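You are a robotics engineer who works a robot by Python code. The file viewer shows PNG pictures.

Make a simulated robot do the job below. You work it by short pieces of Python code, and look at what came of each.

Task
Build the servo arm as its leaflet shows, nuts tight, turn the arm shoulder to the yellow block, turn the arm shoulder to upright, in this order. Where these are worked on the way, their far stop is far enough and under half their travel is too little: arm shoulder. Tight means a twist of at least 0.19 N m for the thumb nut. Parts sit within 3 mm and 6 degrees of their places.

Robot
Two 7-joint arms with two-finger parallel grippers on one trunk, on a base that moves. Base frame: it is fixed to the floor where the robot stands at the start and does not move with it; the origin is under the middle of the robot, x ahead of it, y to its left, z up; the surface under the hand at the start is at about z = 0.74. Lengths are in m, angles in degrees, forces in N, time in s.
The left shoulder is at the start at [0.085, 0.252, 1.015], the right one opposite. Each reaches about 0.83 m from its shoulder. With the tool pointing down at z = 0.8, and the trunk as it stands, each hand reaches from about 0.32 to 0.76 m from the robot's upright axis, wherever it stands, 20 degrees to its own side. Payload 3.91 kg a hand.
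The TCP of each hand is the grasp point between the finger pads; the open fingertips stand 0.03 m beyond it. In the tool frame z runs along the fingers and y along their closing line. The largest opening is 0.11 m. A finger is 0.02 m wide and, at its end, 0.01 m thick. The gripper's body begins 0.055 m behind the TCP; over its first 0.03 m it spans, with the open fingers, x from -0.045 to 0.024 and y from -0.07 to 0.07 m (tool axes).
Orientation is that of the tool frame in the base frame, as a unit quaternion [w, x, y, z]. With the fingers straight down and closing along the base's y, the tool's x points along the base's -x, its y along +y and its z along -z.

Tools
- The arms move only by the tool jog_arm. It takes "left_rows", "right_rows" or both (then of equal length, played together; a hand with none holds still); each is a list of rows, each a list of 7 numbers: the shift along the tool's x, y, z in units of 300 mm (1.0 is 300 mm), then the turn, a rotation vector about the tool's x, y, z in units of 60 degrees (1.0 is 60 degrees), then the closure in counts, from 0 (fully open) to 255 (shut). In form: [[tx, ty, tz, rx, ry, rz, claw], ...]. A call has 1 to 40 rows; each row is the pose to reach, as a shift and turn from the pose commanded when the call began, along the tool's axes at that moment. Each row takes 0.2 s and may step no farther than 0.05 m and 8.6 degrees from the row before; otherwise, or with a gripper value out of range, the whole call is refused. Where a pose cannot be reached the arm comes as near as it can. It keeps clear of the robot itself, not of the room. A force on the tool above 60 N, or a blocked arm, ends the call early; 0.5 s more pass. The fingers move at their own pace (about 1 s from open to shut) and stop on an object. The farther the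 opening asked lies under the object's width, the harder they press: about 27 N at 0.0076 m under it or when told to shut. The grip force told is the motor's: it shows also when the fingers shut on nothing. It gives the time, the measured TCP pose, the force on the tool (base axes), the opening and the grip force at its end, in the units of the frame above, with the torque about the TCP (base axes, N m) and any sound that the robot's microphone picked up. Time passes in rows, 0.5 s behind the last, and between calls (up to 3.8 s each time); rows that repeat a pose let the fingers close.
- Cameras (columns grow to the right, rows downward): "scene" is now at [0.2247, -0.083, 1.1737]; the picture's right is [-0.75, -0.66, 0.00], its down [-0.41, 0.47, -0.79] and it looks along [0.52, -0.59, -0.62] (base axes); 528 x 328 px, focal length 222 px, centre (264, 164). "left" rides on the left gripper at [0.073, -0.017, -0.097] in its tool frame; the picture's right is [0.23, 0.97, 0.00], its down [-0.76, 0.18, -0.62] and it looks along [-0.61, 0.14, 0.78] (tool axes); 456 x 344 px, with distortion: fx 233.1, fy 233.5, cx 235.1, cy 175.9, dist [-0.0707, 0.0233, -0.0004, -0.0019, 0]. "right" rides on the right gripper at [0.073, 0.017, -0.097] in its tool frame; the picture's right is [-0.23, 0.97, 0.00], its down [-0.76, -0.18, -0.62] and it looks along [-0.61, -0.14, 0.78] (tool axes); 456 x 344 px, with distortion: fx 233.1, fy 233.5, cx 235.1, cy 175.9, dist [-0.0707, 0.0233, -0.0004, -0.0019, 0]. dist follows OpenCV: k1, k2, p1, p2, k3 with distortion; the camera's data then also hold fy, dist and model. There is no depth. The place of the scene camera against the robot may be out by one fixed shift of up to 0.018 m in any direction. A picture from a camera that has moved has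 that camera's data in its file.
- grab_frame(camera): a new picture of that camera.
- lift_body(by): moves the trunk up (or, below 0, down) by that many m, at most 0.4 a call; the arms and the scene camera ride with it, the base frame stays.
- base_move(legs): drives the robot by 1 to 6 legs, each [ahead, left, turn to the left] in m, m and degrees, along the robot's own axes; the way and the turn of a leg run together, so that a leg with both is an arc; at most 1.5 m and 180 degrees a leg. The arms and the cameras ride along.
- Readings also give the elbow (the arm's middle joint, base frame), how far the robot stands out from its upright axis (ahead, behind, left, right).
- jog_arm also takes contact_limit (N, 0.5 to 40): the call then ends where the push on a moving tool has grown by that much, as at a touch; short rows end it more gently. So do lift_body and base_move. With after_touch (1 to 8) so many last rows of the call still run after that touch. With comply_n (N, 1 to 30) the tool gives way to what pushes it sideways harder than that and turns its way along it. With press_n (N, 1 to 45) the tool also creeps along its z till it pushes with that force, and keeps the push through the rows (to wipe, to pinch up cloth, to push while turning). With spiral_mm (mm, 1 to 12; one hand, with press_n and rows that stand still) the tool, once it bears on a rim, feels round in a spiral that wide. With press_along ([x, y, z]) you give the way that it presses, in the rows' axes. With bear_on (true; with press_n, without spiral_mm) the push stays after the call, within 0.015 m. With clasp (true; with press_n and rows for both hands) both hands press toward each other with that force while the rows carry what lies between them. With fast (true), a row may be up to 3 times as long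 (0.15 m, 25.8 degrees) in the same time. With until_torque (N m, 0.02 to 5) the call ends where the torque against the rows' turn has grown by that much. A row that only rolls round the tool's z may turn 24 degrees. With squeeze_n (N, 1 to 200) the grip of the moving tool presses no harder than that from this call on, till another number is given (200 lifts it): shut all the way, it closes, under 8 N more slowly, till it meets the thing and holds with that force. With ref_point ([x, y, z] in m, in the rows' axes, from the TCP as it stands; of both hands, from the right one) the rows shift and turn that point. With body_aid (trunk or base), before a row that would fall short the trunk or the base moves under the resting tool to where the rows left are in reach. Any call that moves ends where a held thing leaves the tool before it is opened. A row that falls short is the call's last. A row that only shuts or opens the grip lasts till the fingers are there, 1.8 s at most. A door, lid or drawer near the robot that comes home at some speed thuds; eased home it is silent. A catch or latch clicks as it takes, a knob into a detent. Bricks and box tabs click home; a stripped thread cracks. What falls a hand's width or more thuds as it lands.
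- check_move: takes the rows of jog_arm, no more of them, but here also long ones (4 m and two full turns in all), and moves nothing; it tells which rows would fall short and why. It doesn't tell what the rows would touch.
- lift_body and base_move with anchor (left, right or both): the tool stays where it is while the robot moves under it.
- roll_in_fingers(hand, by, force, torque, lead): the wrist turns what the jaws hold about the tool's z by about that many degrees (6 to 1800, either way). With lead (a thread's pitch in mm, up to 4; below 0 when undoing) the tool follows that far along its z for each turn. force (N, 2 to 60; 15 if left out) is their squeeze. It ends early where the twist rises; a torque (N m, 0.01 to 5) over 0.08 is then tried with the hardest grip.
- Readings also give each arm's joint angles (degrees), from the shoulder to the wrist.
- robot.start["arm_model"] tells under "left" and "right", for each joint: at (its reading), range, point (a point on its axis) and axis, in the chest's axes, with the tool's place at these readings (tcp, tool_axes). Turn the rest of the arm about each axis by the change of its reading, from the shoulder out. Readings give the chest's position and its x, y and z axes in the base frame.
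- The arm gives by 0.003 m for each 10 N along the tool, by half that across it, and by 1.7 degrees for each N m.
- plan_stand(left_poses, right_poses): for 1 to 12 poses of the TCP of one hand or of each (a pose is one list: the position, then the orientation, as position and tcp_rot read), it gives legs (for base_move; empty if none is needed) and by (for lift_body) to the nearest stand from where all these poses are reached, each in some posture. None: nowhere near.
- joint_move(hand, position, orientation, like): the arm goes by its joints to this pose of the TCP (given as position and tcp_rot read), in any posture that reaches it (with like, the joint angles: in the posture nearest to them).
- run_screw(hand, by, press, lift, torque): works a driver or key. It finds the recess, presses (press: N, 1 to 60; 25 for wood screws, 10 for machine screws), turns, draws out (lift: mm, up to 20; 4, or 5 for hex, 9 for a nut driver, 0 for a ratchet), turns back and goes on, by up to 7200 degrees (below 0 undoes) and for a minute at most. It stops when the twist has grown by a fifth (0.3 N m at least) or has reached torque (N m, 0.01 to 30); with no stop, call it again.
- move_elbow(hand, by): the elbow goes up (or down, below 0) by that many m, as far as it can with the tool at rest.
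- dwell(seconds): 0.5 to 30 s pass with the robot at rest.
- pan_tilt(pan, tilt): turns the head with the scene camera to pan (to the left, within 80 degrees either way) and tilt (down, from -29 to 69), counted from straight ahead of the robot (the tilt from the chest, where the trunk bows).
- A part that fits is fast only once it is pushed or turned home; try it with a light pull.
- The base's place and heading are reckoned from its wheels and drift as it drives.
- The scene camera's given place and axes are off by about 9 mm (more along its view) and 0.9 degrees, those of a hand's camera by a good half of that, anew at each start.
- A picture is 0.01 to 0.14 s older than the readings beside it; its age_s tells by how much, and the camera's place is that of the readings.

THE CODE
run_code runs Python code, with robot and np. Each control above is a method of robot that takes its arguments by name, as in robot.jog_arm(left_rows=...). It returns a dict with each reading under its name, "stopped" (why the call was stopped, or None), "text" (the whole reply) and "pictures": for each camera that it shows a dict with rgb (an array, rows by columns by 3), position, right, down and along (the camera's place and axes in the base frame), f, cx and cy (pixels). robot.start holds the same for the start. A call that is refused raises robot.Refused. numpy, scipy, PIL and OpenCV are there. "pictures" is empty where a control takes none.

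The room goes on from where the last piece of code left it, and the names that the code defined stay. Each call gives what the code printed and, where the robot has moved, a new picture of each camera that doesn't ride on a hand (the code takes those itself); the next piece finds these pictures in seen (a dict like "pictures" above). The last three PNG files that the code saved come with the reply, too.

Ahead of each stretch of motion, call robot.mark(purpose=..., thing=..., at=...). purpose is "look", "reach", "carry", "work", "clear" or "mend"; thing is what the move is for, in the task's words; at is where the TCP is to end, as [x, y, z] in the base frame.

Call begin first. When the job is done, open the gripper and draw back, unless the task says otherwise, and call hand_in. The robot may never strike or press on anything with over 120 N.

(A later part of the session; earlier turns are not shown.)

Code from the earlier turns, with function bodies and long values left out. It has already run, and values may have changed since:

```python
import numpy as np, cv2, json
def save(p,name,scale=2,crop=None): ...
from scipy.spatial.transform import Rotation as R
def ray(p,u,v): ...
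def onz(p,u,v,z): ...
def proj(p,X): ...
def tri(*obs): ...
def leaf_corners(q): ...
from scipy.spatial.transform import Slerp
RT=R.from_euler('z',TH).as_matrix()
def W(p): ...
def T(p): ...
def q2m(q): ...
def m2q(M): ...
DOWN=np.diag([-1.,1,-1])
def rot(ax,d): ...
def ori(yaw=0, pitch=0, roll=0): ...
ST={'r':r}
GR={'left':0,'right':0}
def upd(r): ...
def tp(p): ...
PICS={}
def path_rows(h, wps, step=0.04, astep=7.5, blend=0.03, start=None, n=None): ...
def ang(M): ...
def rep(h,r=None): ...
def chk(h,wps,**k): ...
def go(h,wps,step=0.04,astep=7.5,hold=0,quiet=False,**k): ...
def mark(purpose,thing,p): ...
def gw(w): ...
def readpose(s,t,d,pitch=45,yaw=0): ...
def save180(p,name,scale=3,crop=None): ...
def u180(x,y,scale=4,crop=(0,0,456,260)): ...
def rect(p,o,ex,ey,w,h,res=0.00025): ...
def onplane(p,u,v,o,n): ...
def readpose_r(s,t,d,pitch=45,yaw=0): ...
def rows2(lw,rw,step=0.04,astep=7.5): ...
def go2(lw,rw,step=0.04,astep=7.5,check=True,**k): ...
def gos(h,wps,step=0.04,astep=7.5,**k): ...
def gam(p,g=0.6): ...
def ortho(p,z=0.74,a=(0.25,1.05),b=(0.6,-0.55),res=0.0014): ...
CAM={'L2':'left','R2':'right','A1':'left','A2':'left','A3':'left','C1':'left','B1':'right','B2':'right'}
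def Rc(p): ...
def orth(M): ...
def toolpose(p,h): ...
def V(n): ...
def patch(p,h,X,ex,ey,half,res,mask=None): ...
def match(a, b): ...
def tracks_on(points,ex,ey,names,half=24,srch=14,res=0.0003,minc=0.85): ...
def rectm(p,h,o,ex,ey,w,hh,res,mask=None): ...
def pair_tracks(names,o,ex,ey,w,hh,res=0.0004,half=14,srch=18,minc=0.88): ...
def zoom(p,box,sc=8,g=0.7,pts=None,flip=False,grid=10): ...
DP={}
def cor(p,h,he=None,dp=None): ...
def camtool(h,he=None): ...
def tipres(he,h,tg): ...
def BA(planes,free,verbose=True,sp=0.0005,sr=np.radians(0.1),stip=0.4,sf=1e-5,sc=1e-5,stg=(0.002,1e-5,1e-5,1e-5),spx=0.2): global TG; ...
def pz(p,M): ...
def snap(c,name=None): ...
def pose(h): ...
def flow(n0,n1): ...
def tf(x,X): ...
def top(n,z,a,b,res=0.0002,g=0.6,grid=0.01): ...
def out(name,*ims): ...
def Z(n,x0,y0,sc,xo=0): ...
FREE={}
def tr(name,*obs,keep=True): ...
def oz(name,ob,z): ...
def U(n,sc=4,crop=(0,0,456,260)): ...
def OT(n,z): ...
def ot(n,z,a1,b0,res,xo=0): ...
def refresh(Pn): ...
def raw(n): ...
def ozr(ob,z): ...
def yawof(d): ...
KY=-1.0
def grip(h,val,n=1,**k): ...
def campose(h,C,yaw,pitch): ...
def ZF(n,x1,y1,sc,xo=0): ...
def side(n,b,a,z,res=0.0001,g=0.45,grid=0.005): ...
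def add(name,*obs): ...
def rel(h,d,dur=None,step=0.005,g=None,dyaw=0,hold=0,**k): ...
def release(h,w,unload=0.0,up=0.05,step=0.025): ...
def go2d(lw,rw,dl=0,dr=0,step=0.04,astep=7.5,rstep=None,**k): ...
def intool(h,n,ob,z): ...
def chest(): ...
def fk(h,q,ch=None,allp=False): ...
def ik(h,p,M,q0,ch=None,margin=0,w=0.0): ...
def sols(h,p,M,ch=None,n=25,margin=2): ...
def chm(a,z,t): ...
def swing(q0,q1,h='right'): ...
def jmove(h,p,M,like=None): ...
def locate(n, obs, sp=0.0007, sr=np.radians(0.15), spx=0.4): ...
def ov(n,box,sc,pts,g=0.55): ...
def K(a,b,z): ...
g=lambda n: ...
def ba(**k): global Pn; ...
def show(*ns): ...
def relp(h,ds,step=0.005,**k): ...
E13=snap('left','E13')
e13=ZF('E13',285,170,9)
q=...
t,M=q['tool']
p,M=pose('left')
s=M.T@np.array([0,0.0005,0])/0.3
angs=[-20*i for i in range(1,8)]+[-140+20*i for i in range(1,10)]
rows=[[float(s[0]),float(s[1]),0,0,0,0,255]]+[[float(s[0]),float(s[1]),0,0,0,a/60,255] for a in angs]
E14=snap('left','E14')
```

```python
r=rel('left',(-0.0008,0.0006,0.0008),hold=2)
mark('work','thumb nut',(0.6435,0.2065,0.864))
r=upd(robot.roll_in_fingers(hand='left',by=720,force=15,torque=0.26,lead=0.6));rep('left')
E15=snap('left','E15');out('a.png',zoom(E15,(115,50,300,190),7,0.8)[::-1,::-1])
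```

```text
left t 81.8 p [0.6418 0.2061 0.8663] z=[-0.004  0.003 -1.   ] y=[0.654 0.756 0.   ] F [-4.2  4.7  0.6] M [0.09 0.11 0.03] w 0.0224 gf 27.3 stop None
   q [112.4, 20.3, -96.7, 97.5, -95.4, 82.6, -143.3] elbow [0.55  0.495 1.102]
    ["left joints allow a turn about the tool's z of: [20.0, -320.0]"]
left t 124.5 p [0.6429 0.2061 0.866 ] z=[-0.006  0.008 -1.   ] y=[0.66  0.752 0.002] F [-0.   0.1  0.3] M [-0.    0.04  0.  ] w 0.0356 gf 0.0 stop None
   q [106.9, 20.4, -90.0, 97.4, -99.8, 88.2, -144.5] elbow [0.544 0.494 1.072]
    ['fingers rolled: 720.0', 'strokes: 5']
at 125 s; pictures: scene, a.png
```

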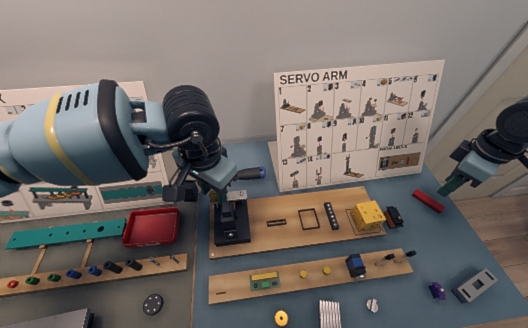

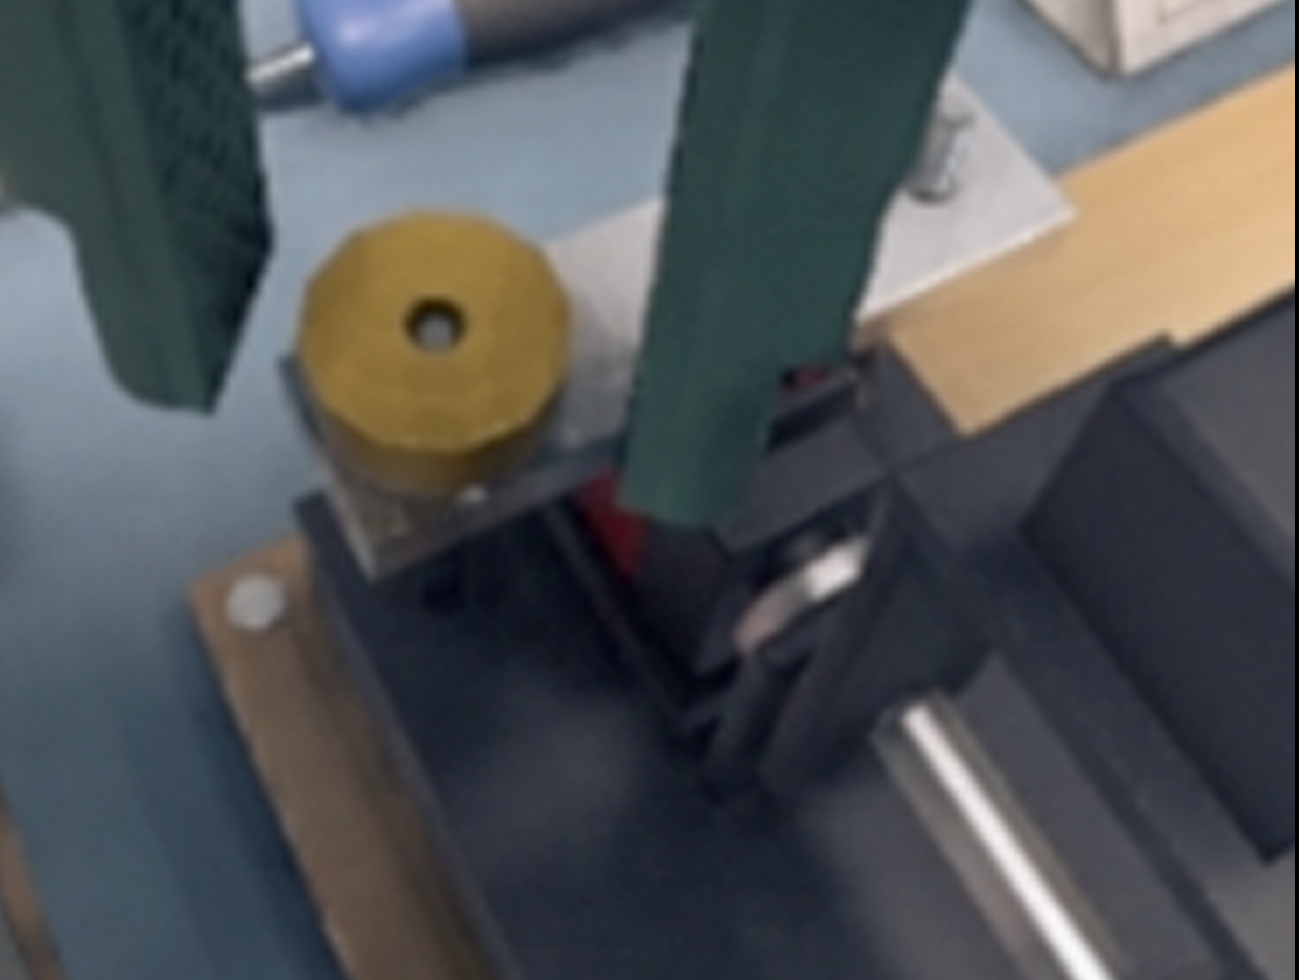

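```python
def height_on(q,ob,ab):
    o,d=ray(q,ob[1],ob[2]);s=(np.array(ab[:2])-o[:2])@d[:2]/(d[:2]@d[:2]);return o+d*s
for n,c,h,fl,scr in (('E14',(1082,222),(440,311),(372,570),(261,598)),('E15',(1077,211),(436,324),(374,575),(255,602))):
    e=ZF(n,300,190,7)
    q=locate(n,[('sFRc',e(*c)),('sFLc',e(*fl)),('scrBL',e(*scr))],sp=0.001)
    print(q['tool'][0],height_on(q,e(*h),FREE['stLt'][0]))
r=upd(robot.roll_in_fingers(hand='left',by=900,force=15,torque=0.26,lead=0.8));rep('left')
E16=snap('left','E16');out('a.png',zoom(E16,(115,50,300,190),7,0.8)[::-1,::-1])
```

```text
E14 dp mm [ 1.74 -1.31  0.33] [ 0.32  0.41 -0.09] res [-0.1 -0.9 -0.   2.4  0.1 -2.2]
[0.6434 0.2063 0.8675] [0.6432 0.206  0.8474]
E15 dp mm [ 1.23 -0.65  0.44] [ 0.25  0.36 -0.31] res [-0.5 -1.4  0.6  2.4 -0.3 -1.7]
[0.6441 0.2054 0.8665] [0.6431 0.206  0.8457]
left t 177.6 p [0.6424 0.2066 0.8658] z=[-0.004  0.013 -1.   ] y=[0.661 0.751 0.007] F [-0.8  1.3  0.5] M [ 0.   -0.01  0.  ] w 0.0356 gf 0.0 stop None
   q [105.9, 20.3, -89.1, 97.3, -100.9, 89.0, -144.6] elbow [0.546 0.492 1.07 ]
    ['fingers rolled: 900.0', 'strokes: 6']
at 178 s; pictures: scene, a.png
```

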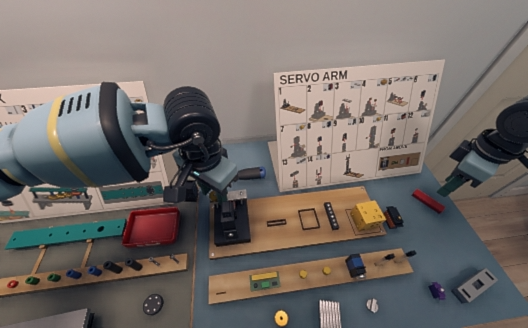

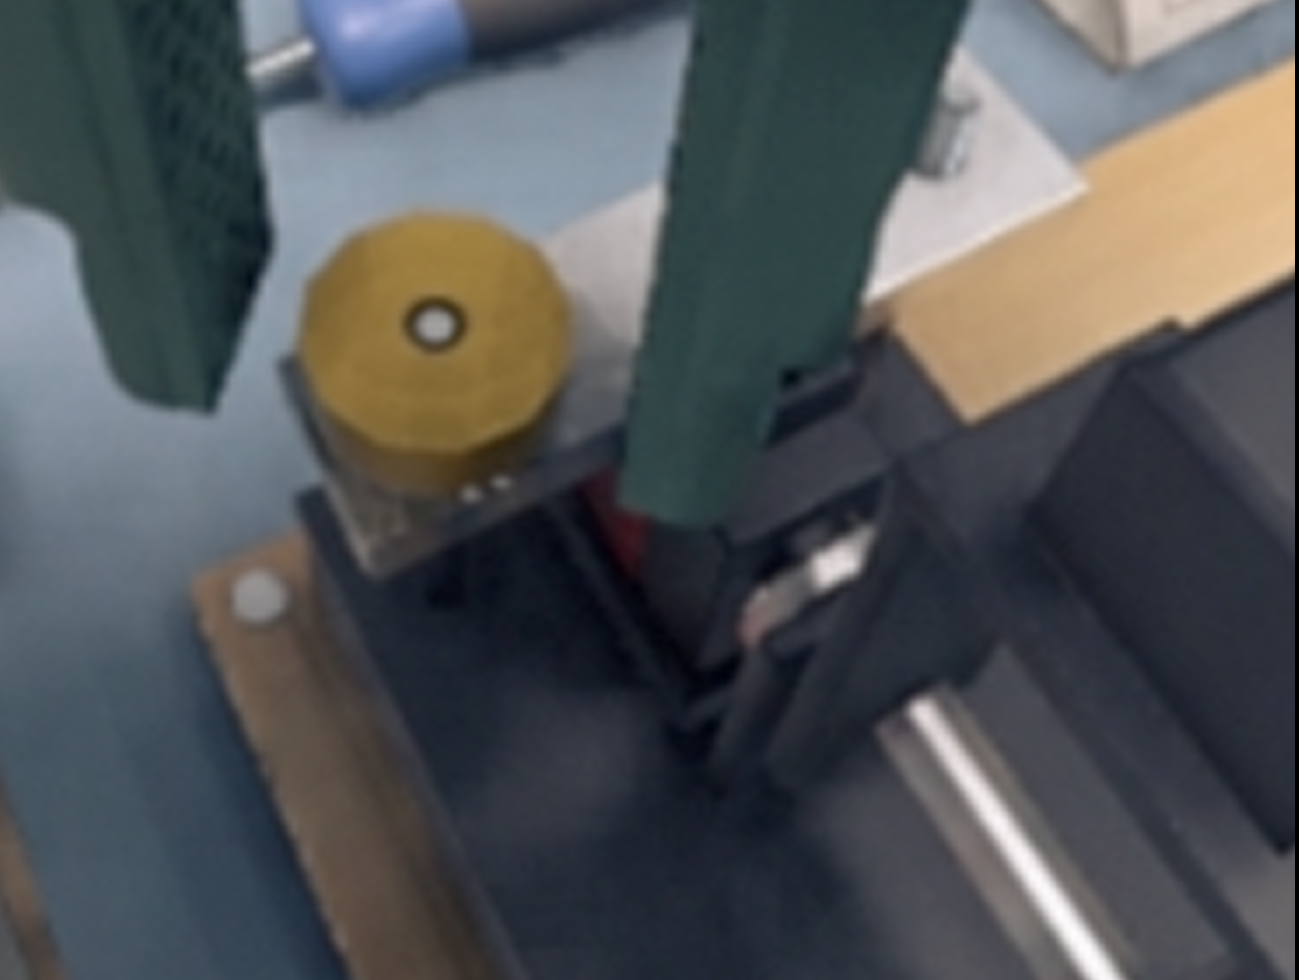

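```python
def lk(n0,n1,pts,win=9):
    g0=cv2.cvtColor(gam(PICS[n0],0.6)['rgb'],cv2.COLOR_RGB2GRAY);g1=cv2.cvtColor(gam(PICS[n1],0.6)['rgb'],cv2.COLOR_RGB2GRAY)
    p1,st,e=cv2.calcOpticalFlowPyrLK(g0,g1,np.array(pts,np.float32).reshape(-1,1,2),None,winSize=(win,win),maxLevel=2)
    return p1[:,0]
e=ZF('E14',300,190,7);DP.pop('E14');DP.pop('E15')
stat=[((261,598),0.752),((192,584),0.752),((1133,95),0.741),((968,437),0.781),((912,722),0.812),((1255,868),0.866),((380,110),0.755),((1170,346),0.866)]
Xs=[onz(V('E14'),*e(*u)[1:],z) for u,z in stat]
mov=[(1082,222),(966,85),(935,188),(372,570),(440,311)]
Xm=[onz(V('E14'),*e(*u)[1:],z) for u,z in zip(mov,(0.83,0.83,0.83,0.83,0.8445))]
for n in ('E15','E16'):
    uv=lk('E14',n,[e(*u)[1:] for u,z in stat]+[e(*u)[1:] for u in mov])
    q=locate(n,[(X,(n,*u)) for X,u in zip(Xs,uv)],sp=0.002,sr=0.005)
    print([round(height_on(q,(n,*u),X)[2]*1e3,1) for X,u in zip(Xm,uv[len(stat):])])
out('a.png',zoom(PICS['E14'],(135,130,215,190),10,0.7)[::-1,::-1],zoom(PICS['E16'],(135,130,215,190),10,0.7)[::-1,::-1])
```

```text
E15 dp mm [ 0.28 -1.87  4.06] [-0.86 -2.41 -4.86] res [  1.7 -10.4   2.4 -11.3   8.4  -3.    4.7  -2.1   0.1  -3.3  -1.8   2.3 -23.9  31.1   4.6   0.1]
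[np.float64(835.2), np.float64(831.3), np.float64(849.2), np.float64(841.7), np.float64(825.7)]
E16 dp mm [ 0.96 -3.04  1.79] [-0.8  -2.15 -5.07] res [  2.5 -10.5   3.1 -10.5   9.   -2.    4.7  -2.1   0.3  -3.   -2.    2.2 -26.1  29.2   4.5   0.1]
[np.float64(836.7), np.float64(854.8), np.float64(852.0), np.float64(840.2), np.float64(825.3)]
at 178 s; pictures: a.png
```

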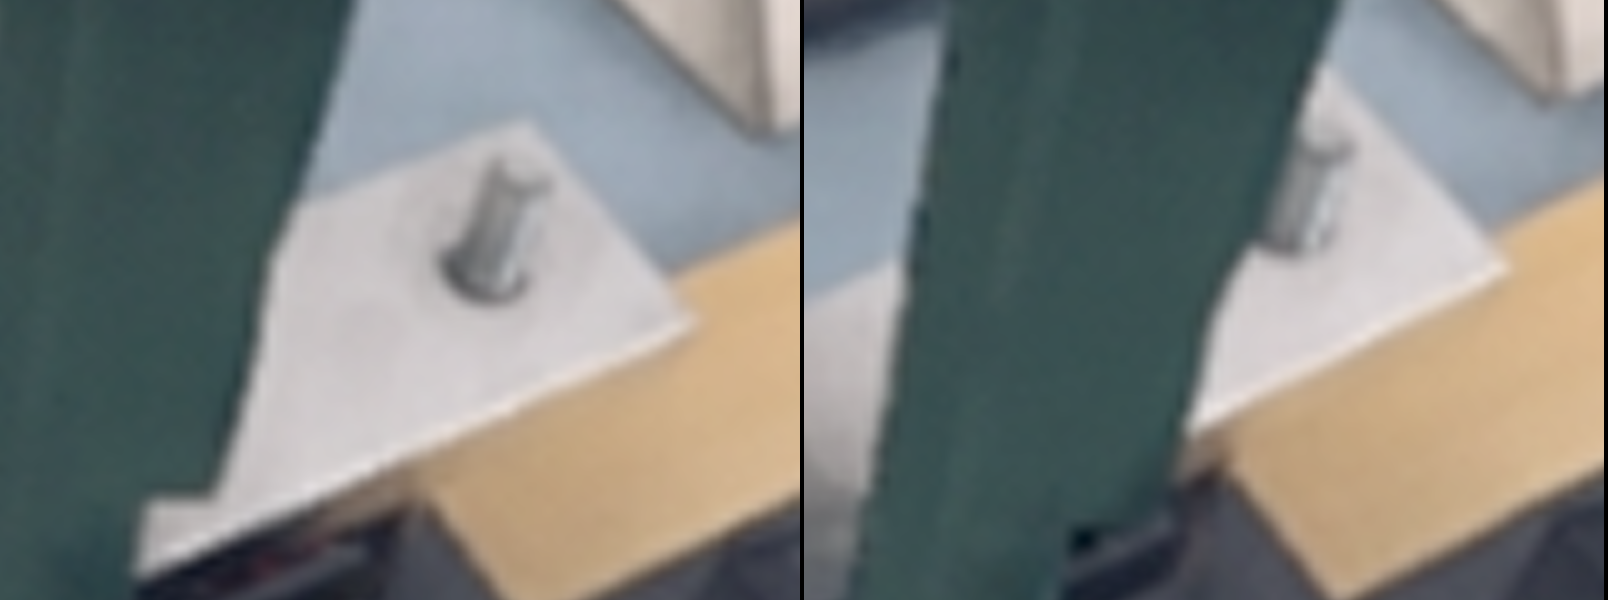

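```python
for n in ('E15','E16'): DP.pop(n,None)
p,M=pose('left')
mark('reach','second thumb nut',(0.4074,0.10,0.7745))
r=gos('left',[(p+[0,0,0.03],None),((0.63,0.215,0.935),ori(-30)),((0.53,0.2,0.94),ori(-10)),((0.4074,0.101,0.86),ori(0),gw(0.04)),((0.4074,0.10,0.805),None)])
E17=snap('left','E17');out('a.png',top('E17',0.7505,(0.385,0.43),(0.125,0.075),0.0001,0.8,0.005));print(E17['tool'][0])
```

```text
left t 180.4 p [0.4046 0.0979 0.8072] z=[ 0.002  0.    -1.   ] y=[0.008 1.    0.   ] F [-0.1 -0.2  0.1] M [-0.03 -0.01  0.  ] w 0.0398 gf 0.1 stop None
   q [95.4, -0.2, -101.2, 118.3, -114.3, 91.1, -60.2] elbow [0.537 0.379 1.004]
    ["left joints allow a turn about the tool's z of: [120.0, -250.0]"]
[0.4046 0.0979 0.8072]
at 180 s; pictures: scene, a.png
```

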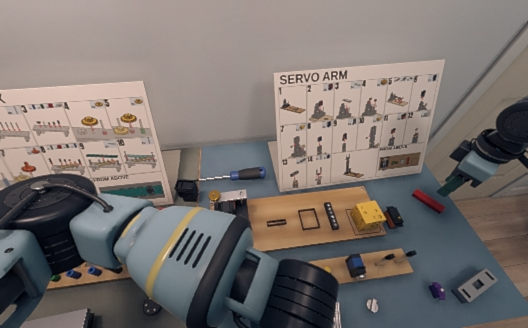

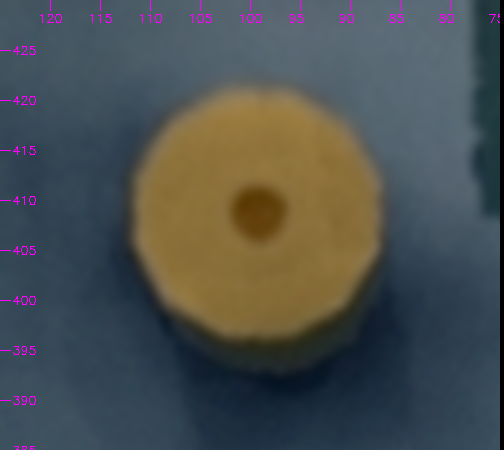

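```python
mark('reach','second thumb nut',(0.4082,0.0992,0.775))
go('left',[((0.4082,0.0992,0.79),ori(0)),((0.4082,0.0992,0.775),None,gw(0.034))],step=0.012)
grip('left',255)
E18=snap('left','E18')
def tooltop(n,z,x=(-0.025,0.025),y=(0.025,-0.025),res=0.0001,g=0.7,grid=0.005):
    h=CAM[n];q=cor(PICS[n],h);t,M=q['tool']
    # view like the table map: up = -x tool, left = +y tool
    Mx=M@DOWN
    q['position']=Mx.T@(q['position']-t)
    for k in ['right','down','along']: q[k]=Mx.T@q[k]
    return top(q,-z,x,y,res,g,grid)
out('a.png',tooltop('E18',0.0245),tooltop('E9',0.0226))
```

```text
left t 181.4 p [0.4111 0.1018 0.7734] z=[ 0.  0. -1.] y=[-0.001  1.     0.   ] F [-0.1  0.4  0.2] M [-0.01 -0.01  0.  ] w 0.0338 gf 0.0 stop None
   q [93.2, 0.7, -104.6, 115.2, -118.0, 87.8, -62.1] elbow [0.532 0.384 0.99 ]
    ["left joints allow a turn about the tool's z of: [120.0, -250.0]"]
left t 182.3 p [0.4111 0.1018 0.7734] z=[ 0.001  0.    -1.   ] y=[-0.001  1.     0.   ] F [-0.2  0.1 -1.1] M [-0.01  0.02  0.01] w 0.0222 gf 26.8 stop None
   q [93.2, 0.7, -104.6, 115.2, -118.0, 87.8, -62.1] elbow [0.532 0.384 0.99 ]
    ["left joints allow a turn about the tool's z of: [120.0, -250.0]"]
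at 182 s; pictures: scene, a.png
```

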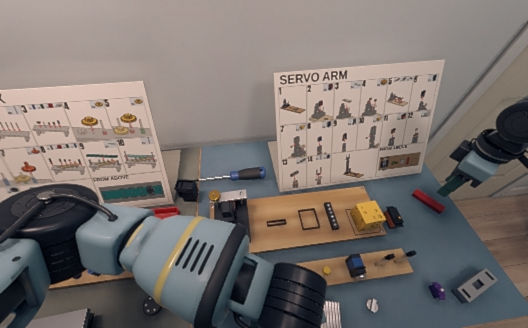

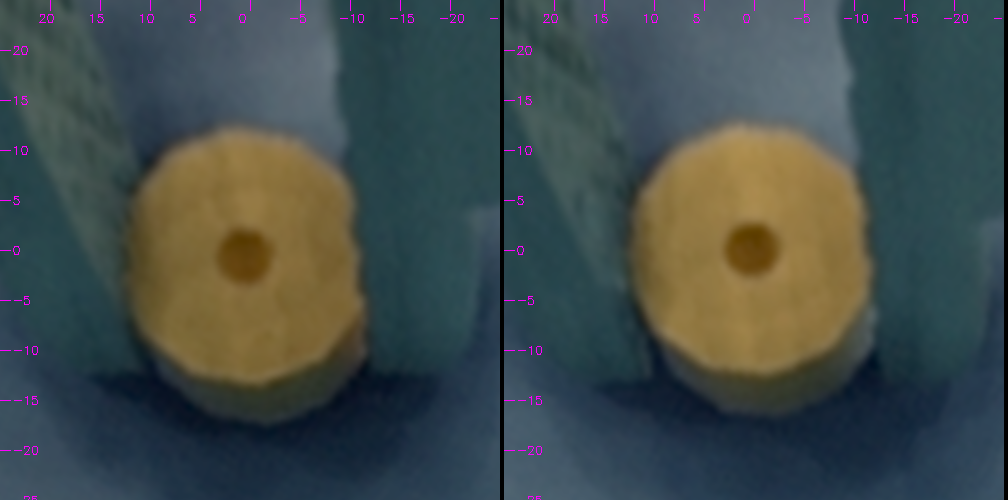

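```python
CMD={}
def cmd(h):
    if h not in CMD: CMD[h]=pose(h)
    return CMD[h]
def path_rows(h,wps,step=0.04,astep=7.5,start=None,n=None,ease=True):
    p0,M0=start or cmd(h); g0=GR[h]
    ps=[p0];Ms=[M0];gs=[g0]
    for w in wps:
        w=list(w)+[None]*3
        ps.append(np.array(w[0],float) if w[0] is not None else ps[-1]);Ms.append(w[1] if w[1] is not None else Ms[-1]);gs.append(w[2] if w[2] is not None else gs[-1])
    ps=np.array(ps)
    c=[max(np.linalg.norm(ps[i+1]-ps[i])/step,np.degrees(R.from_matrix(Ms[i].T@Ms[i+1]).magnitude())/astep,1e-3) for i in range(len(wps))]
    t=np.r_[0,np.cumsum(c)];sl=Slerp(t,R.from_matrix(np.array(Ms)))
    lead=[0.55] if ease and step>0.012 else [];tail=[0.65,0.35,0.12] if ease and step>0.012 else []
    if n: m=max(0,n-len(lead)-len(tail))
    else: m=max(0 if lead else 1,int(np.ceil(t[-1]-sum(lead)-sum(tail)-1e-6)))
    wv=np.array(lead+[1.]*m+tail);ss=np.cumsum(wv)/wv.sum()*t[-1]
    rows=[]
    for s in ss:
        s=min(s,t[-1])
        p=np.array([np.interp(s,t,ps[:,k]) for k in range(3)]);M=sl(s).as_matrix();g=np.interp(s,t,gs)
        rows.append([float(x) for x in np.r_[M0.T@(p-p0)/0.3,np.degrees(R.from_matrix(M0.T@M).as_rotvec())/60]]+[int(round(g))])
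    return rows,gs[-1]
def after(h,rows,r,K=0.3,reset=False):
    p0,M0=cmd(h);x=rows[-1]
    p=p0+M0@np.array(x[:3])*0.3;M=M0@R.from_rotvec(np.radians(np.array(x[3:6])*60)).as_matrix()
    pm,Mm=pose(h)
    if reset or r.get('stopped') or 'out of reach' in r['text']: CMD[h]=(pm,Mm);return
    e=pm-p;er=R.from_matrix(Mm@M.T).as_rotvec()
    CMD[h]=(p+K*e,R.from_rotvec(K*er).as_matrix()@M);print('   %s track err mm'%h,(e*1e3).round(1),'deg',np.degrees(er).round(2))
def rep(h,r=None):
    r=r or ST['r'];p,M=pose(h)
    print(h,'t',r.get('time'),'p',p.round(4),ang(M),'F',(RT.T@np.array(r.get(h+'_mean force',r[h+'_ft_force']))).round(1),'M',(RT.T@np.array(r[h+'_moment'])).round(2),'w',r[h+'_gripper_width'],'gf',r[h+'_finger_force'],'q',np.round(r[h+'_joint angles']).astype(int))
    ex=[l for l in r['text'].split('\n') if not l.startswith(('left_','right_','time','trunk travel','robot x','stands out','chest','head pan','left joints','right joints'))]
    if ex: print('   ',ex)
def play(rows,check=True,K=0.3,**k):
    # rows: dict hand -> rows
    n=max(len(v) for v in rows.values());rows={h:v+[v[-1]]*(n-len(v)) for h,v in rows.items()}
    a={h+'_rows':v for h,v in rows.items()}
    for h in rows: cmd(h)
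    if check:
        t=robot.check_move(**a)['text']
        if 'every row' not in t: print('NOT MOVED',t); return None
    r=upd(robot.jog_arm(**a,**k))
    for h,v in rows.items():
        GR[h]=v[-1][6];rep(h);after(h,v,r,K,reset=any(x in k for x in('press_n','comply_n','ref_point')))
    return r
def go(h,wps,step=0.04,astep=7.5,hold=0,ease=True,**k):
    rows,g=path_rows(h,wps,step,astep,ease=ease);return play({h:rows+[rows[-1]]*hold},**k)
def go2(lw,rw,dl=0,dr=0,step=0.04,rstep=None,astep=7.5,**k):
    a,_=path_rows('left',lw,step,astep);b,_=path_rows('right',rw,rstep or step,astep)
    return play({'left':[[0,0,0,0,0,0,GR['left']]]*dl+a,'right':[[0,0,0,0,0,0,GR['right']]]*dr+b},**k)
def relp(h,ds,step=0.005,g=None,M=None,**k):
    p,_=cmd(h);return go(h,[(p+np.array(d,float),M,g) for d in ds],step=step,**k)
def release(h,w,unload=0.0,up=0.05,step=0.025,then=[],dirn=(0,0,1.),**k):
    p,M=cmd(h);g=gw(w);d=np.array(dirn,float);u=M.T@d
    r0=[float(x) for x in u*unload/0.3]+[0,0,0]
    rows=([r0+[GR[h]]] if unload else [])+[r0+[g]]
    g0=GR[h];GR[h]=g
    rr,_=path_rows(h,[(p+d*(unload+up),None)]+list(then),step);GR[h]=g0
    return play({h:rows+rr},**k)
CMD['left']=(np.array([0.411,0.1015,0.7731]),pose('left')[1])
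mark('carry','second thumb nut',(0.6445,0.1485,0.872))
r=go('left',[((0.415,0.103,0.83),None),((0.53,0.125,0.925),None),((0.62,0.14,0.93),None),((0.6445,0.1485,0.912),ori(KY))])
E19=snap('left','E19');out('a.png',zoom(E19,(160,40,310,170),8,0.7)[::-1,::-1])
```

```text
left t 184.8 p [0.6443 0.149  0.9083] z=[-0.007 -0.    -1.   ] y=[ 0.01  1.   -0.  ] F [ 1. -0.  0.] M [ 0.01  0.01 -0.02] w 0.0222 gf 26.7 q [ 109   11  -85   91  -98   93 -102]
   left track err mm [-0.2  0.5 -3.7] deg [-0.02  0.39  0.43]
at 185 s; pictures: scene, a.png
```

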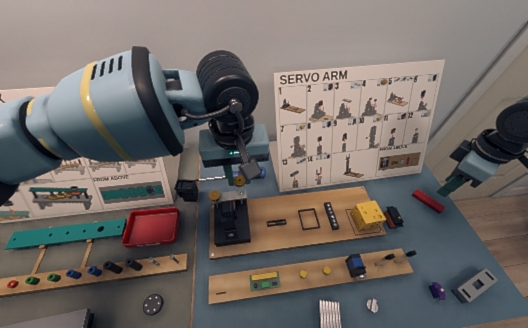

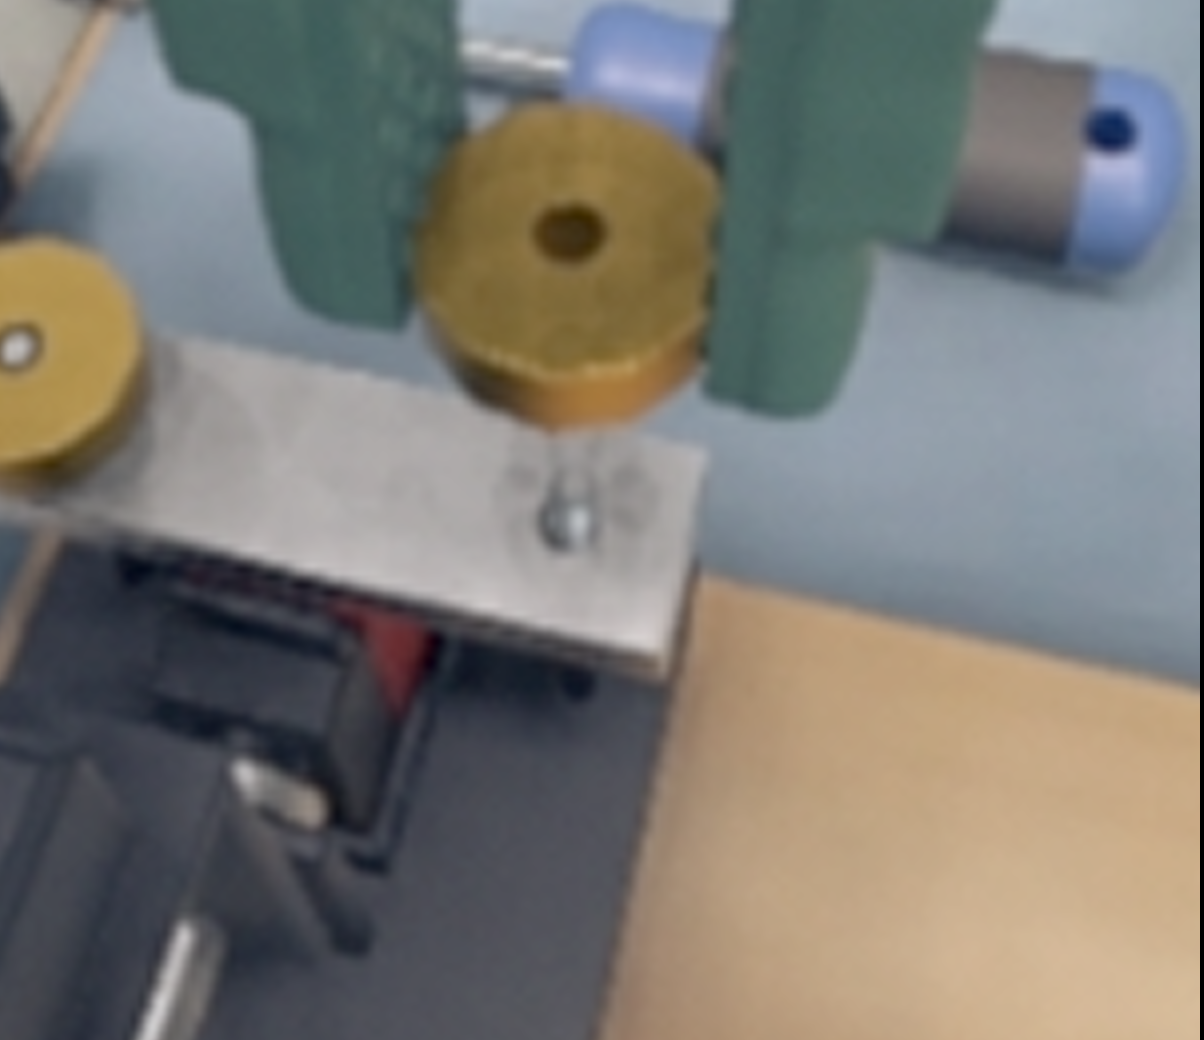

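```python
e=ZF('E19',310,170,8)
q=locate('E19',[('stLt',e(16,347)),('drvHole',e(1110,130)),('stRt',e(576,468)),(FREE['hR'][0]+[0,0,0.0012],e(568,520)),(FREE['sBRc'][0]+[0,0,0.0015],e(708,455))],sp=0.001)
t,M=q['tool'];nut=np.array([0.0018,0.0002,0.0328]);print(t,ang(M),t+M@nut,FREE['stRt'][0],cmd('left')[0])
def aim(h,n,target,Mt,off,w=0.6):
    # command for bringing tool point off to target, from the located view n
    t,M=V(n)['tool'];p,Mc=cmd(h)
    CMD[h]=(p+w*(t-p),R.from_rotvec(w*R.from_matrix(M@Mc.T).as_rotvec()).as_matrix()@Mc)
    return np.array(target)-Mt@np.array(off)
tg=aim('left','E19',[0.6426,0.1487,0.8465],ori(KY),nut)
go('left',[(tg+[0,0,0.012],ori(KY)),(tg,None)],step=0.011)
E20=snap('left','E20');out('a.png',zoom(E20,(160,60,330,190),8,0.7)[::-1,::-1])
```

```text
E19 dp mm [ 0.07 -0.77  0.4 ] [ 0.02 -0.05  0.02] res [ 0.1  0.4  0.2  0.1  0.3 -1.1 -0.5 -0.1 -0.1  0.8]
[0.6443 0.1482 0.9087] z=[-0.006 -0.    -1.   ] y=[ 0.01  1.   -0.  ] [0.6424 0.1485 0.8759] [0.6427 0.1487 0.8403] [0.6444 0.1487 0.9109]
left t 185.9 p [0.6446 0.1477 0.88  ] z=[ 0.006  0.001 -1.   ] y=[0.018 1.    0.001] F [-0.3 -0.1 -0.7] M [ 0.    0.02 -0.01] w 0.0222 gf 26.9 q [ 107   11  -87   91 -100   91 -102]
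   left track err mm [ 0.2 -0.8  0.7] deg [ 0.03 -0.32 -0.04]
at 186 s; pictures: scene, a.png
```

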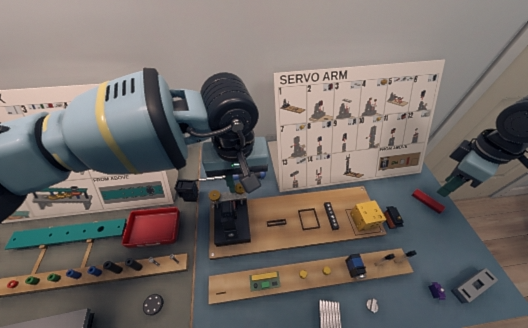

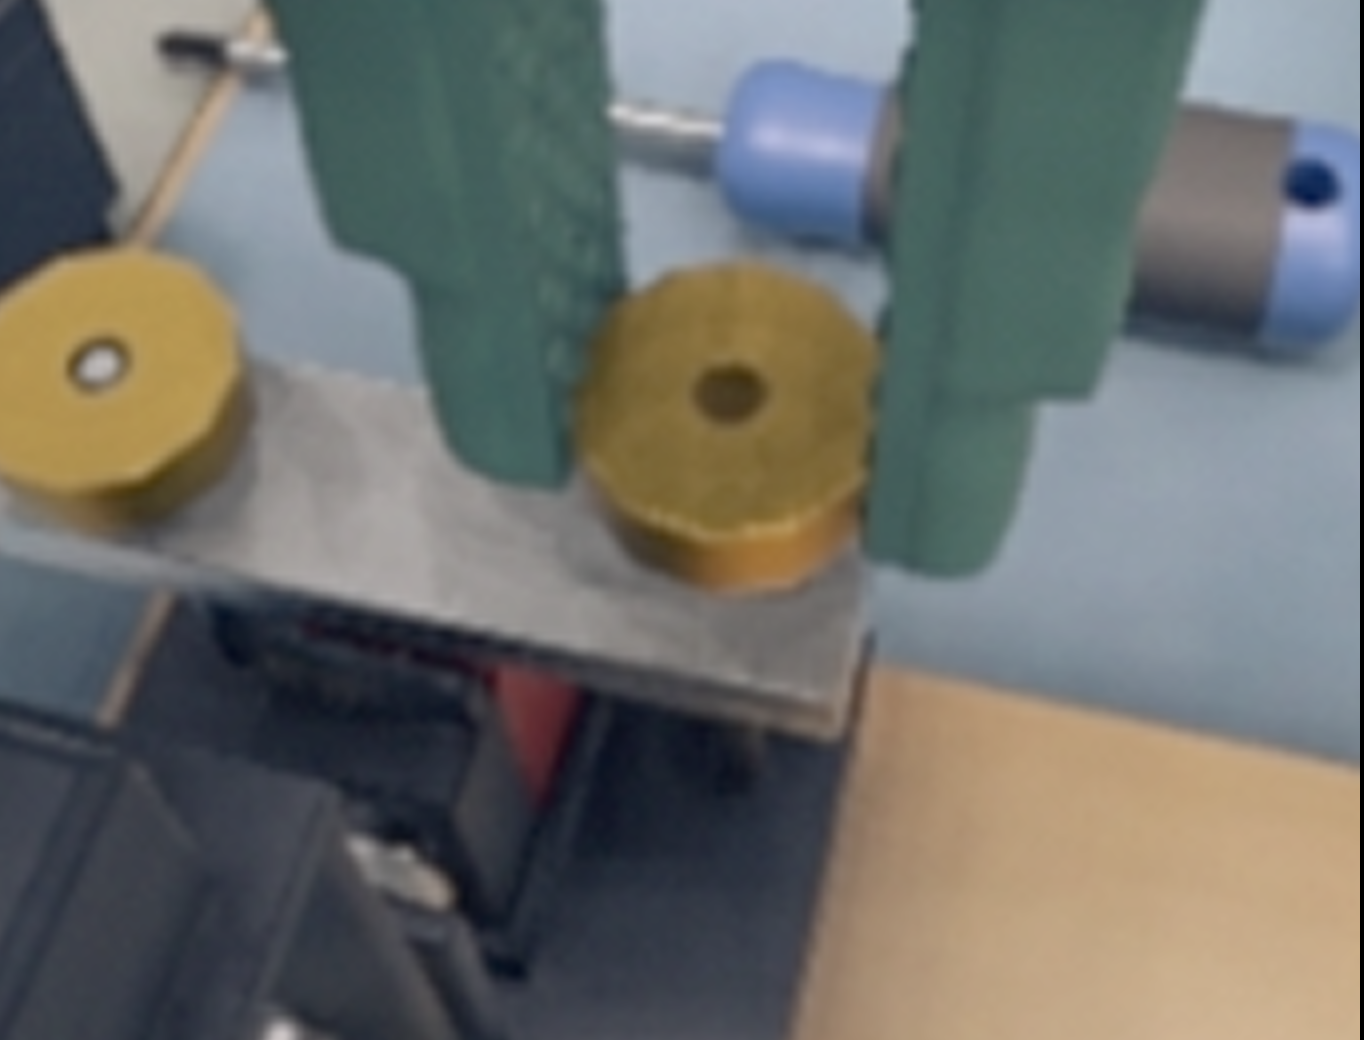

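```python
e19=e;e=ZF('E20',330,190,8)
Xc=onz(V('E19'),*e19(660,657)[1:],0.8315);Xf=onz(V('E19'),*e19(578,684)[1:],0.782)
q=locate('E20',[('stLt',e(99,365)),('drvHole',e(1311,183)),(Xc,e(832,706)),(Xf,e(730,780))],sp=0.001)
t,M=q['tool'];d=FREE['stRt'][0]-(t+M@nut);print(t,d*1e3)
if np.abs(d[:2]).max()<0.002:
    mark('carry','second thumb nut',(0.6445,0.1485,0.868))
    relp('left',[(d[0],d[1],-0.002),(d[0],d[1],-0.018)],step=0.003,contact_limit=5)
    E21=snap('left','E21');out('a.png',zoom(E21,(160,60,340,190),7,0.7)[::-1,::-1])
```

```text
E20 dp mm [0.   0.77 0.11] [ 0.08 -0.02  0.06] res [ 0.5  0.2  0.5 -0.5 -0.1 -0.6 -0.8  0.9]
[0.6446 0.1485 0.8801] [-0.2931 -0.0617 -6.9736]
left t 187.8 p [0.6434 0.1481 0.8674] z=[ 0.002 -0.001 -1.   ] y=[ 0.018  1.    -0.001] F [-0.  -0.7 -0.3] M [ 0.03  0.01 -0.02] w 0.0222 gf 26.5 q [ 106   11  -88   90 -102   90 -102]
    ["stopped in row 7 (left hand): the force on the tool changed by as much as was asked; the commanded pose now lies on the row's line, as far along as the tool got"]
at 188 s; pictures: scene, a.png
```

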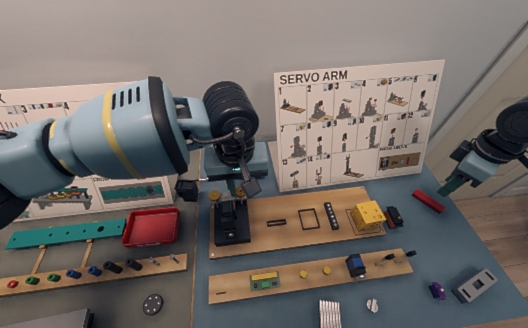

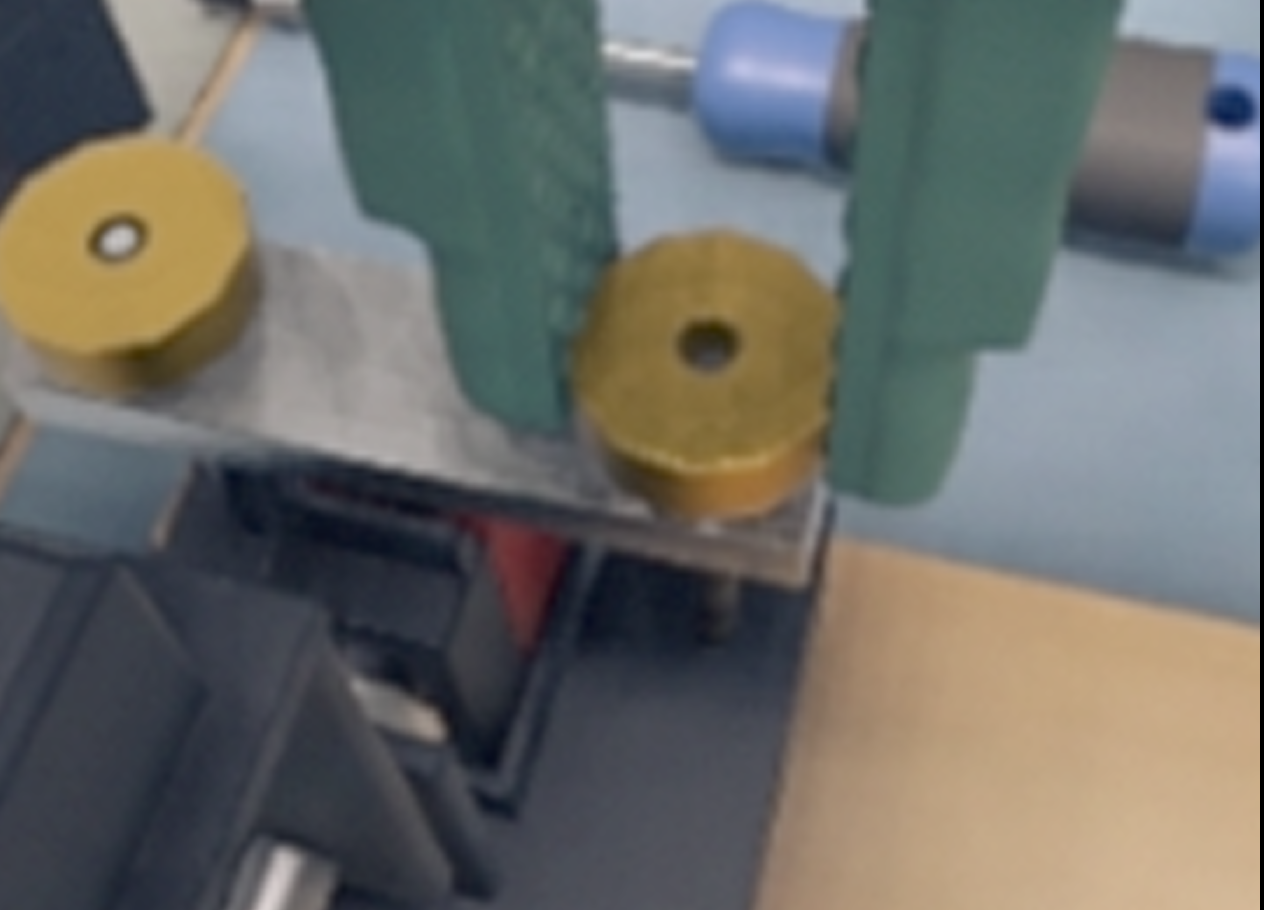

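```python
mark('work','second thumb nut',(0.6426,0.1487,0.865))
p,M=cmd('left');s=[float(x) for x in M.T@np.array([-0.0017,0.0002,0])/0.3]
play({'left':[[0,0,0,0,0,0,gw(0.033)],s+[0,0,0,gw(0.033)],s+[0,0,0,gw(0.033)]]})
E22=snap('left','E22');out('b.png',tooltop('E22',0.0226))
```

```text
left t 188.8 p [0.6427 0.1487 0.868 ] z=[ 0.004 -0.001 -1.   ] y=[ 0.017  1.    -0.001] F [-0.1  0.4 -0.2] M [-0.01  0.03  0.02] w 0.0333 gf 0.0 q [ 106   11  -88   90 -102   90 -102]
   left track err mm [1.  0.4 0.6] deg [ 0.01 -0.09  0.06]
at 189 s; pictures: scene, b.png
```

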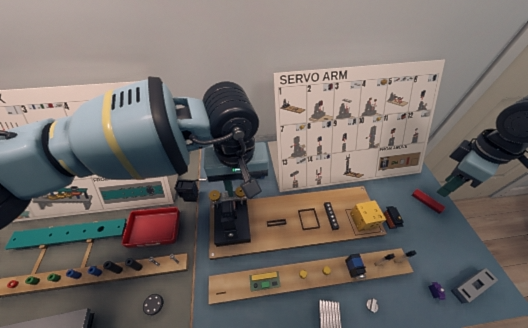

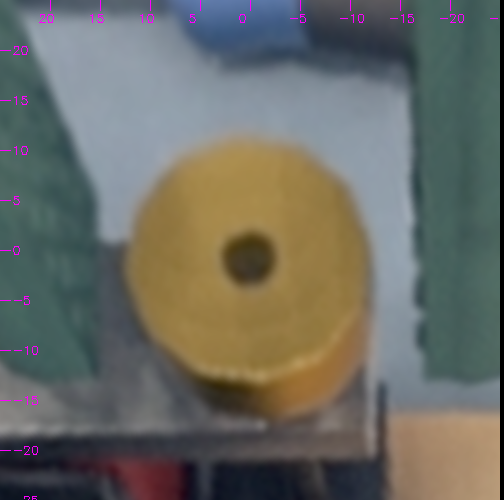

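```python
r=upd(robot.roll_in_fingers(hand='left',by=1800,force=15,torque=0.27,lead=0.7));rep('left');CMD.pop('left')
E23=snap('left','E23');out('a.png',zoom(E23,(110,50,350,200),6,0.7)[::-1,::-1])
```

```text
left t 248.2 p [0.6408 0.148  0.8658] z=[ 0.01  -0.009 -1.   ] y=[-0.854  0.52  -0.013] F [0.  0.1 0.2] M [0.02 0.01 0.01] w 0.0356 gf 0.1 q [ 103   12  -86   92 -104   91  -42]
    ['fingers rolled: 660.0', 'strokes: 7']
at 248 s; pictures: scene, a.png
```

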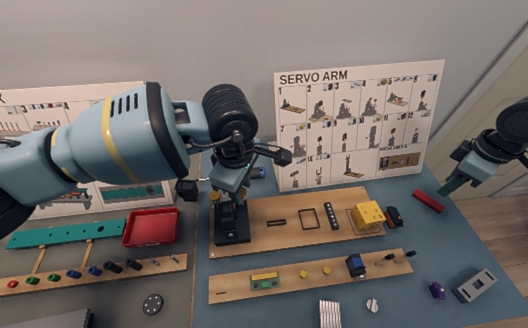

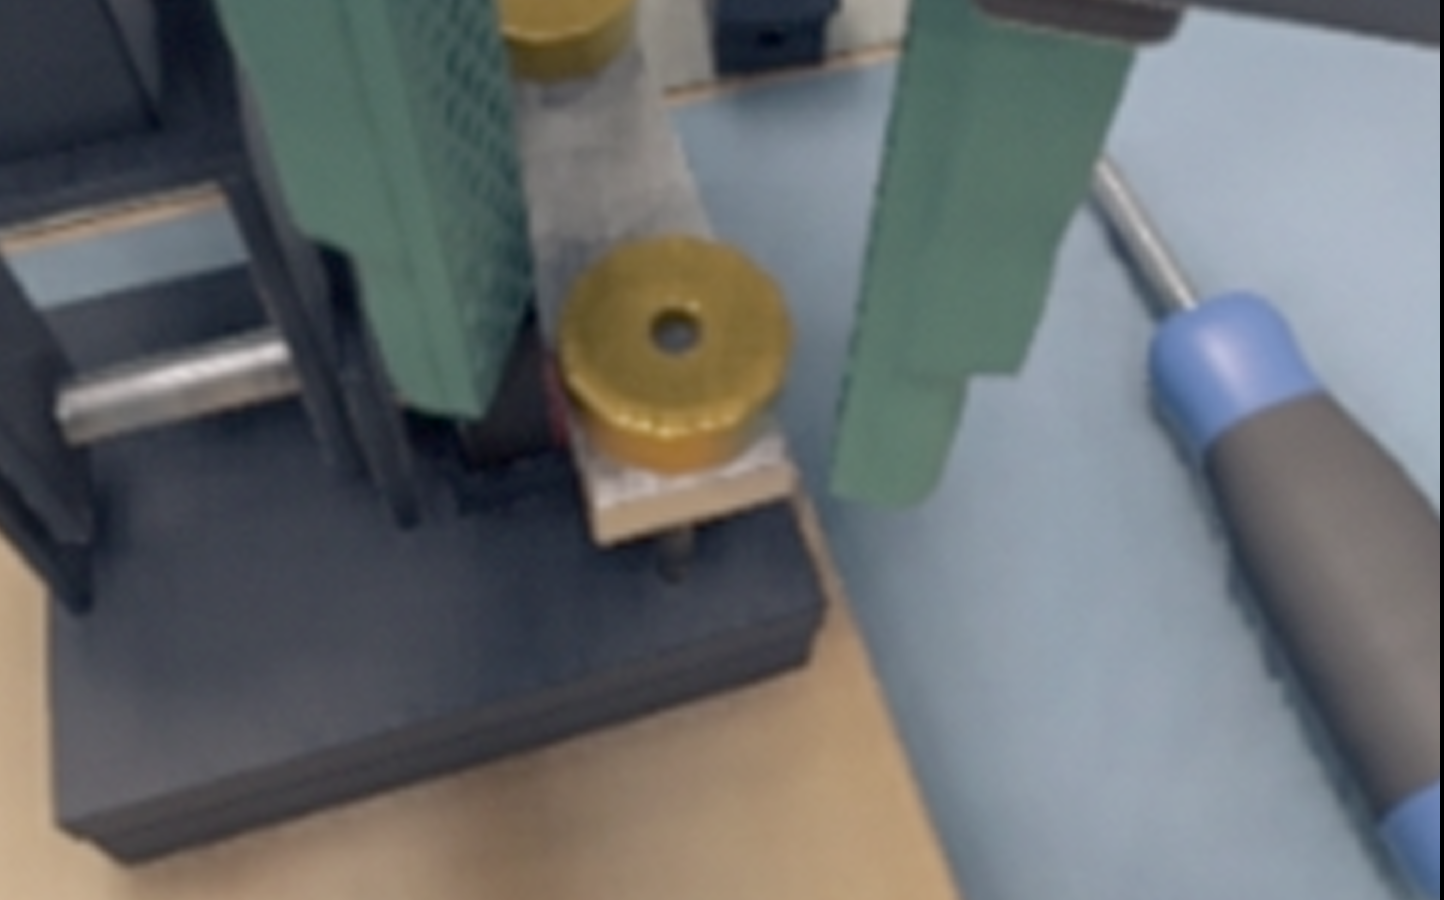

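```python
print(r['text']);print([k for k in r if k not in ('text','pictures')])
```

```text
time: 248.2
left_position: [0.6973, -0.4041, 0.8656]
left_tcp_rot: [0.002, -0.37, 0.929, -0.007]
left_ft_force: [-0.2, -0.6, 0.2]
left_mean force: [0.05, 0.07, 0.19]
left_moment: [0.02, 0.0, 0.01]
left_gripper_width: 0.0356
left_finger_force: 0.1
left_joint angles: [103.3, 11.6, -85.7, 91.5, -104.1, 91.1, -42.5]
left_elbow: [0.688, -0.0941, 1.052]
right_position: [0.5265, -0.8655, 0.8402]
right_tcp_rot: [0.003, -0.16, 0.987, 0.0]
right_ft_force: [-0.7, -0.4, 1.0]
right_mean force: [-0.09, -0.01, -0.17]
right_moment: [-0.02, 0.01, 0.0]
right_gripper_width: 0.0397
right_finger_force: 0.2
right_joint angles: [86.9, 81.0, -73.3, 101.5, 82.7, -77.7, -12.5]
right_elbow: [0.2259, -0.8675, 1.0982]
trunk travel left (down, up): [-0.396, 0.119]
robot x, y, heading: [0.2417, -0.2755, -14.9]
stands out: [0.535, 0.293, 0.348, 0.64]
chest position: [0.2844, -0.2856, 1.1412]
chest axes: [[0.8596, -0.228, -0.4574], [0.2564, 0.9666, 0.0], [0.4421, -0.1172, 0.8893]]
head pan, tilt: [-8.1, 52.1]
fingers rolled: 660.0
strokes: 7
['stopped', 'time', 'left_position', 'left_tcp_rot', 'left_ft_force', 'left_mean force', 'left_moment', 'left_gripper_width', 'left_finger_force', 'left_joint angles', 'left_elbow', 'right_position', 'right_tcp_rot', 'right_ft_force', 'right_mean force', 'right_moment', 'right_gripper_width', 'right_finger_force', 'right_joint angles', 'right_elbow', 'trunk travel left (down, up)', 'robot x, y, heading', 'stands out', 'chest position', 'chest axes', 'head pan, tilt', 'fingers rolled', 'strokes']
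at 248 s; pictures: none, as the robot has not moved
```

```python
print(r['stopped'])
out('b.png',tooltop('E23',0.0226))
```

```text
None
at 248 s; pictures: b.png
```

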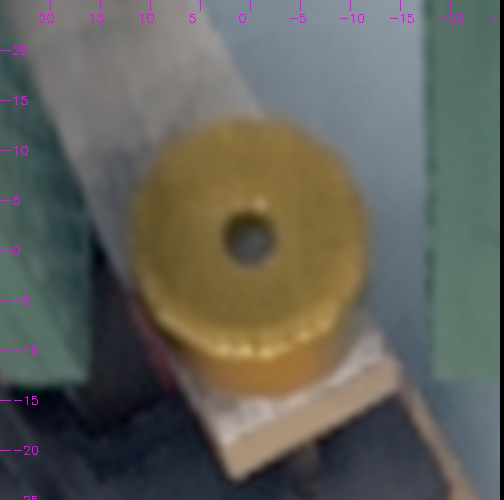

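```python
p,M=cmd('left');yw=yawof(-M[:,0])
go('left',[(p+[0.0013,0.0007,-0.0003],ori(yw))],step=0.005)
r=upd(robot.roll_in_fingers(hand='left',by=900,force=15,torque=0.27,lead=0.7));rep('left');CMD.pop('left');print(r['stopped'])
E24=snap('left','E24');out('a.png',zoom(E24,(110,50,350,200),6,0.7)[::-1,::-1])
```

```text
left t 249.0 p [0.6435 0.1481 0.8662] z=[ 0.002  0.005 -1.   ] y=[-0.855  0.519  0.001] F [-0.1 -0.4  0.6] M [ 0.07 -0.    0.01] w 0.0328 gf 0.1 q [ 104   11  -86   90 -104   92  -43]
   left track err mm [ 1.4 -0.6  0.7] deg [ 0.27 -0.1   0.06]
left t 320.5 p [0.6416 0.1474 0.8632] z=[ 0.008  0.003 -1.   ] y=[-0.852  0.524 -0.006] F [0.1 0.2 0. ] M [-0.   -0.03  0.  ] w 0.0362 gf 0.0 q [ 104   11  -87   91 -104   91  -43]
    ['fingers rolled: 859.0', 'strokes: 8', 'stopped: the twist at the wrist rose to the torque asked for']
the twist at the wrist rose to the torque asked for
at 321 s; pictures: scene, a.png
```

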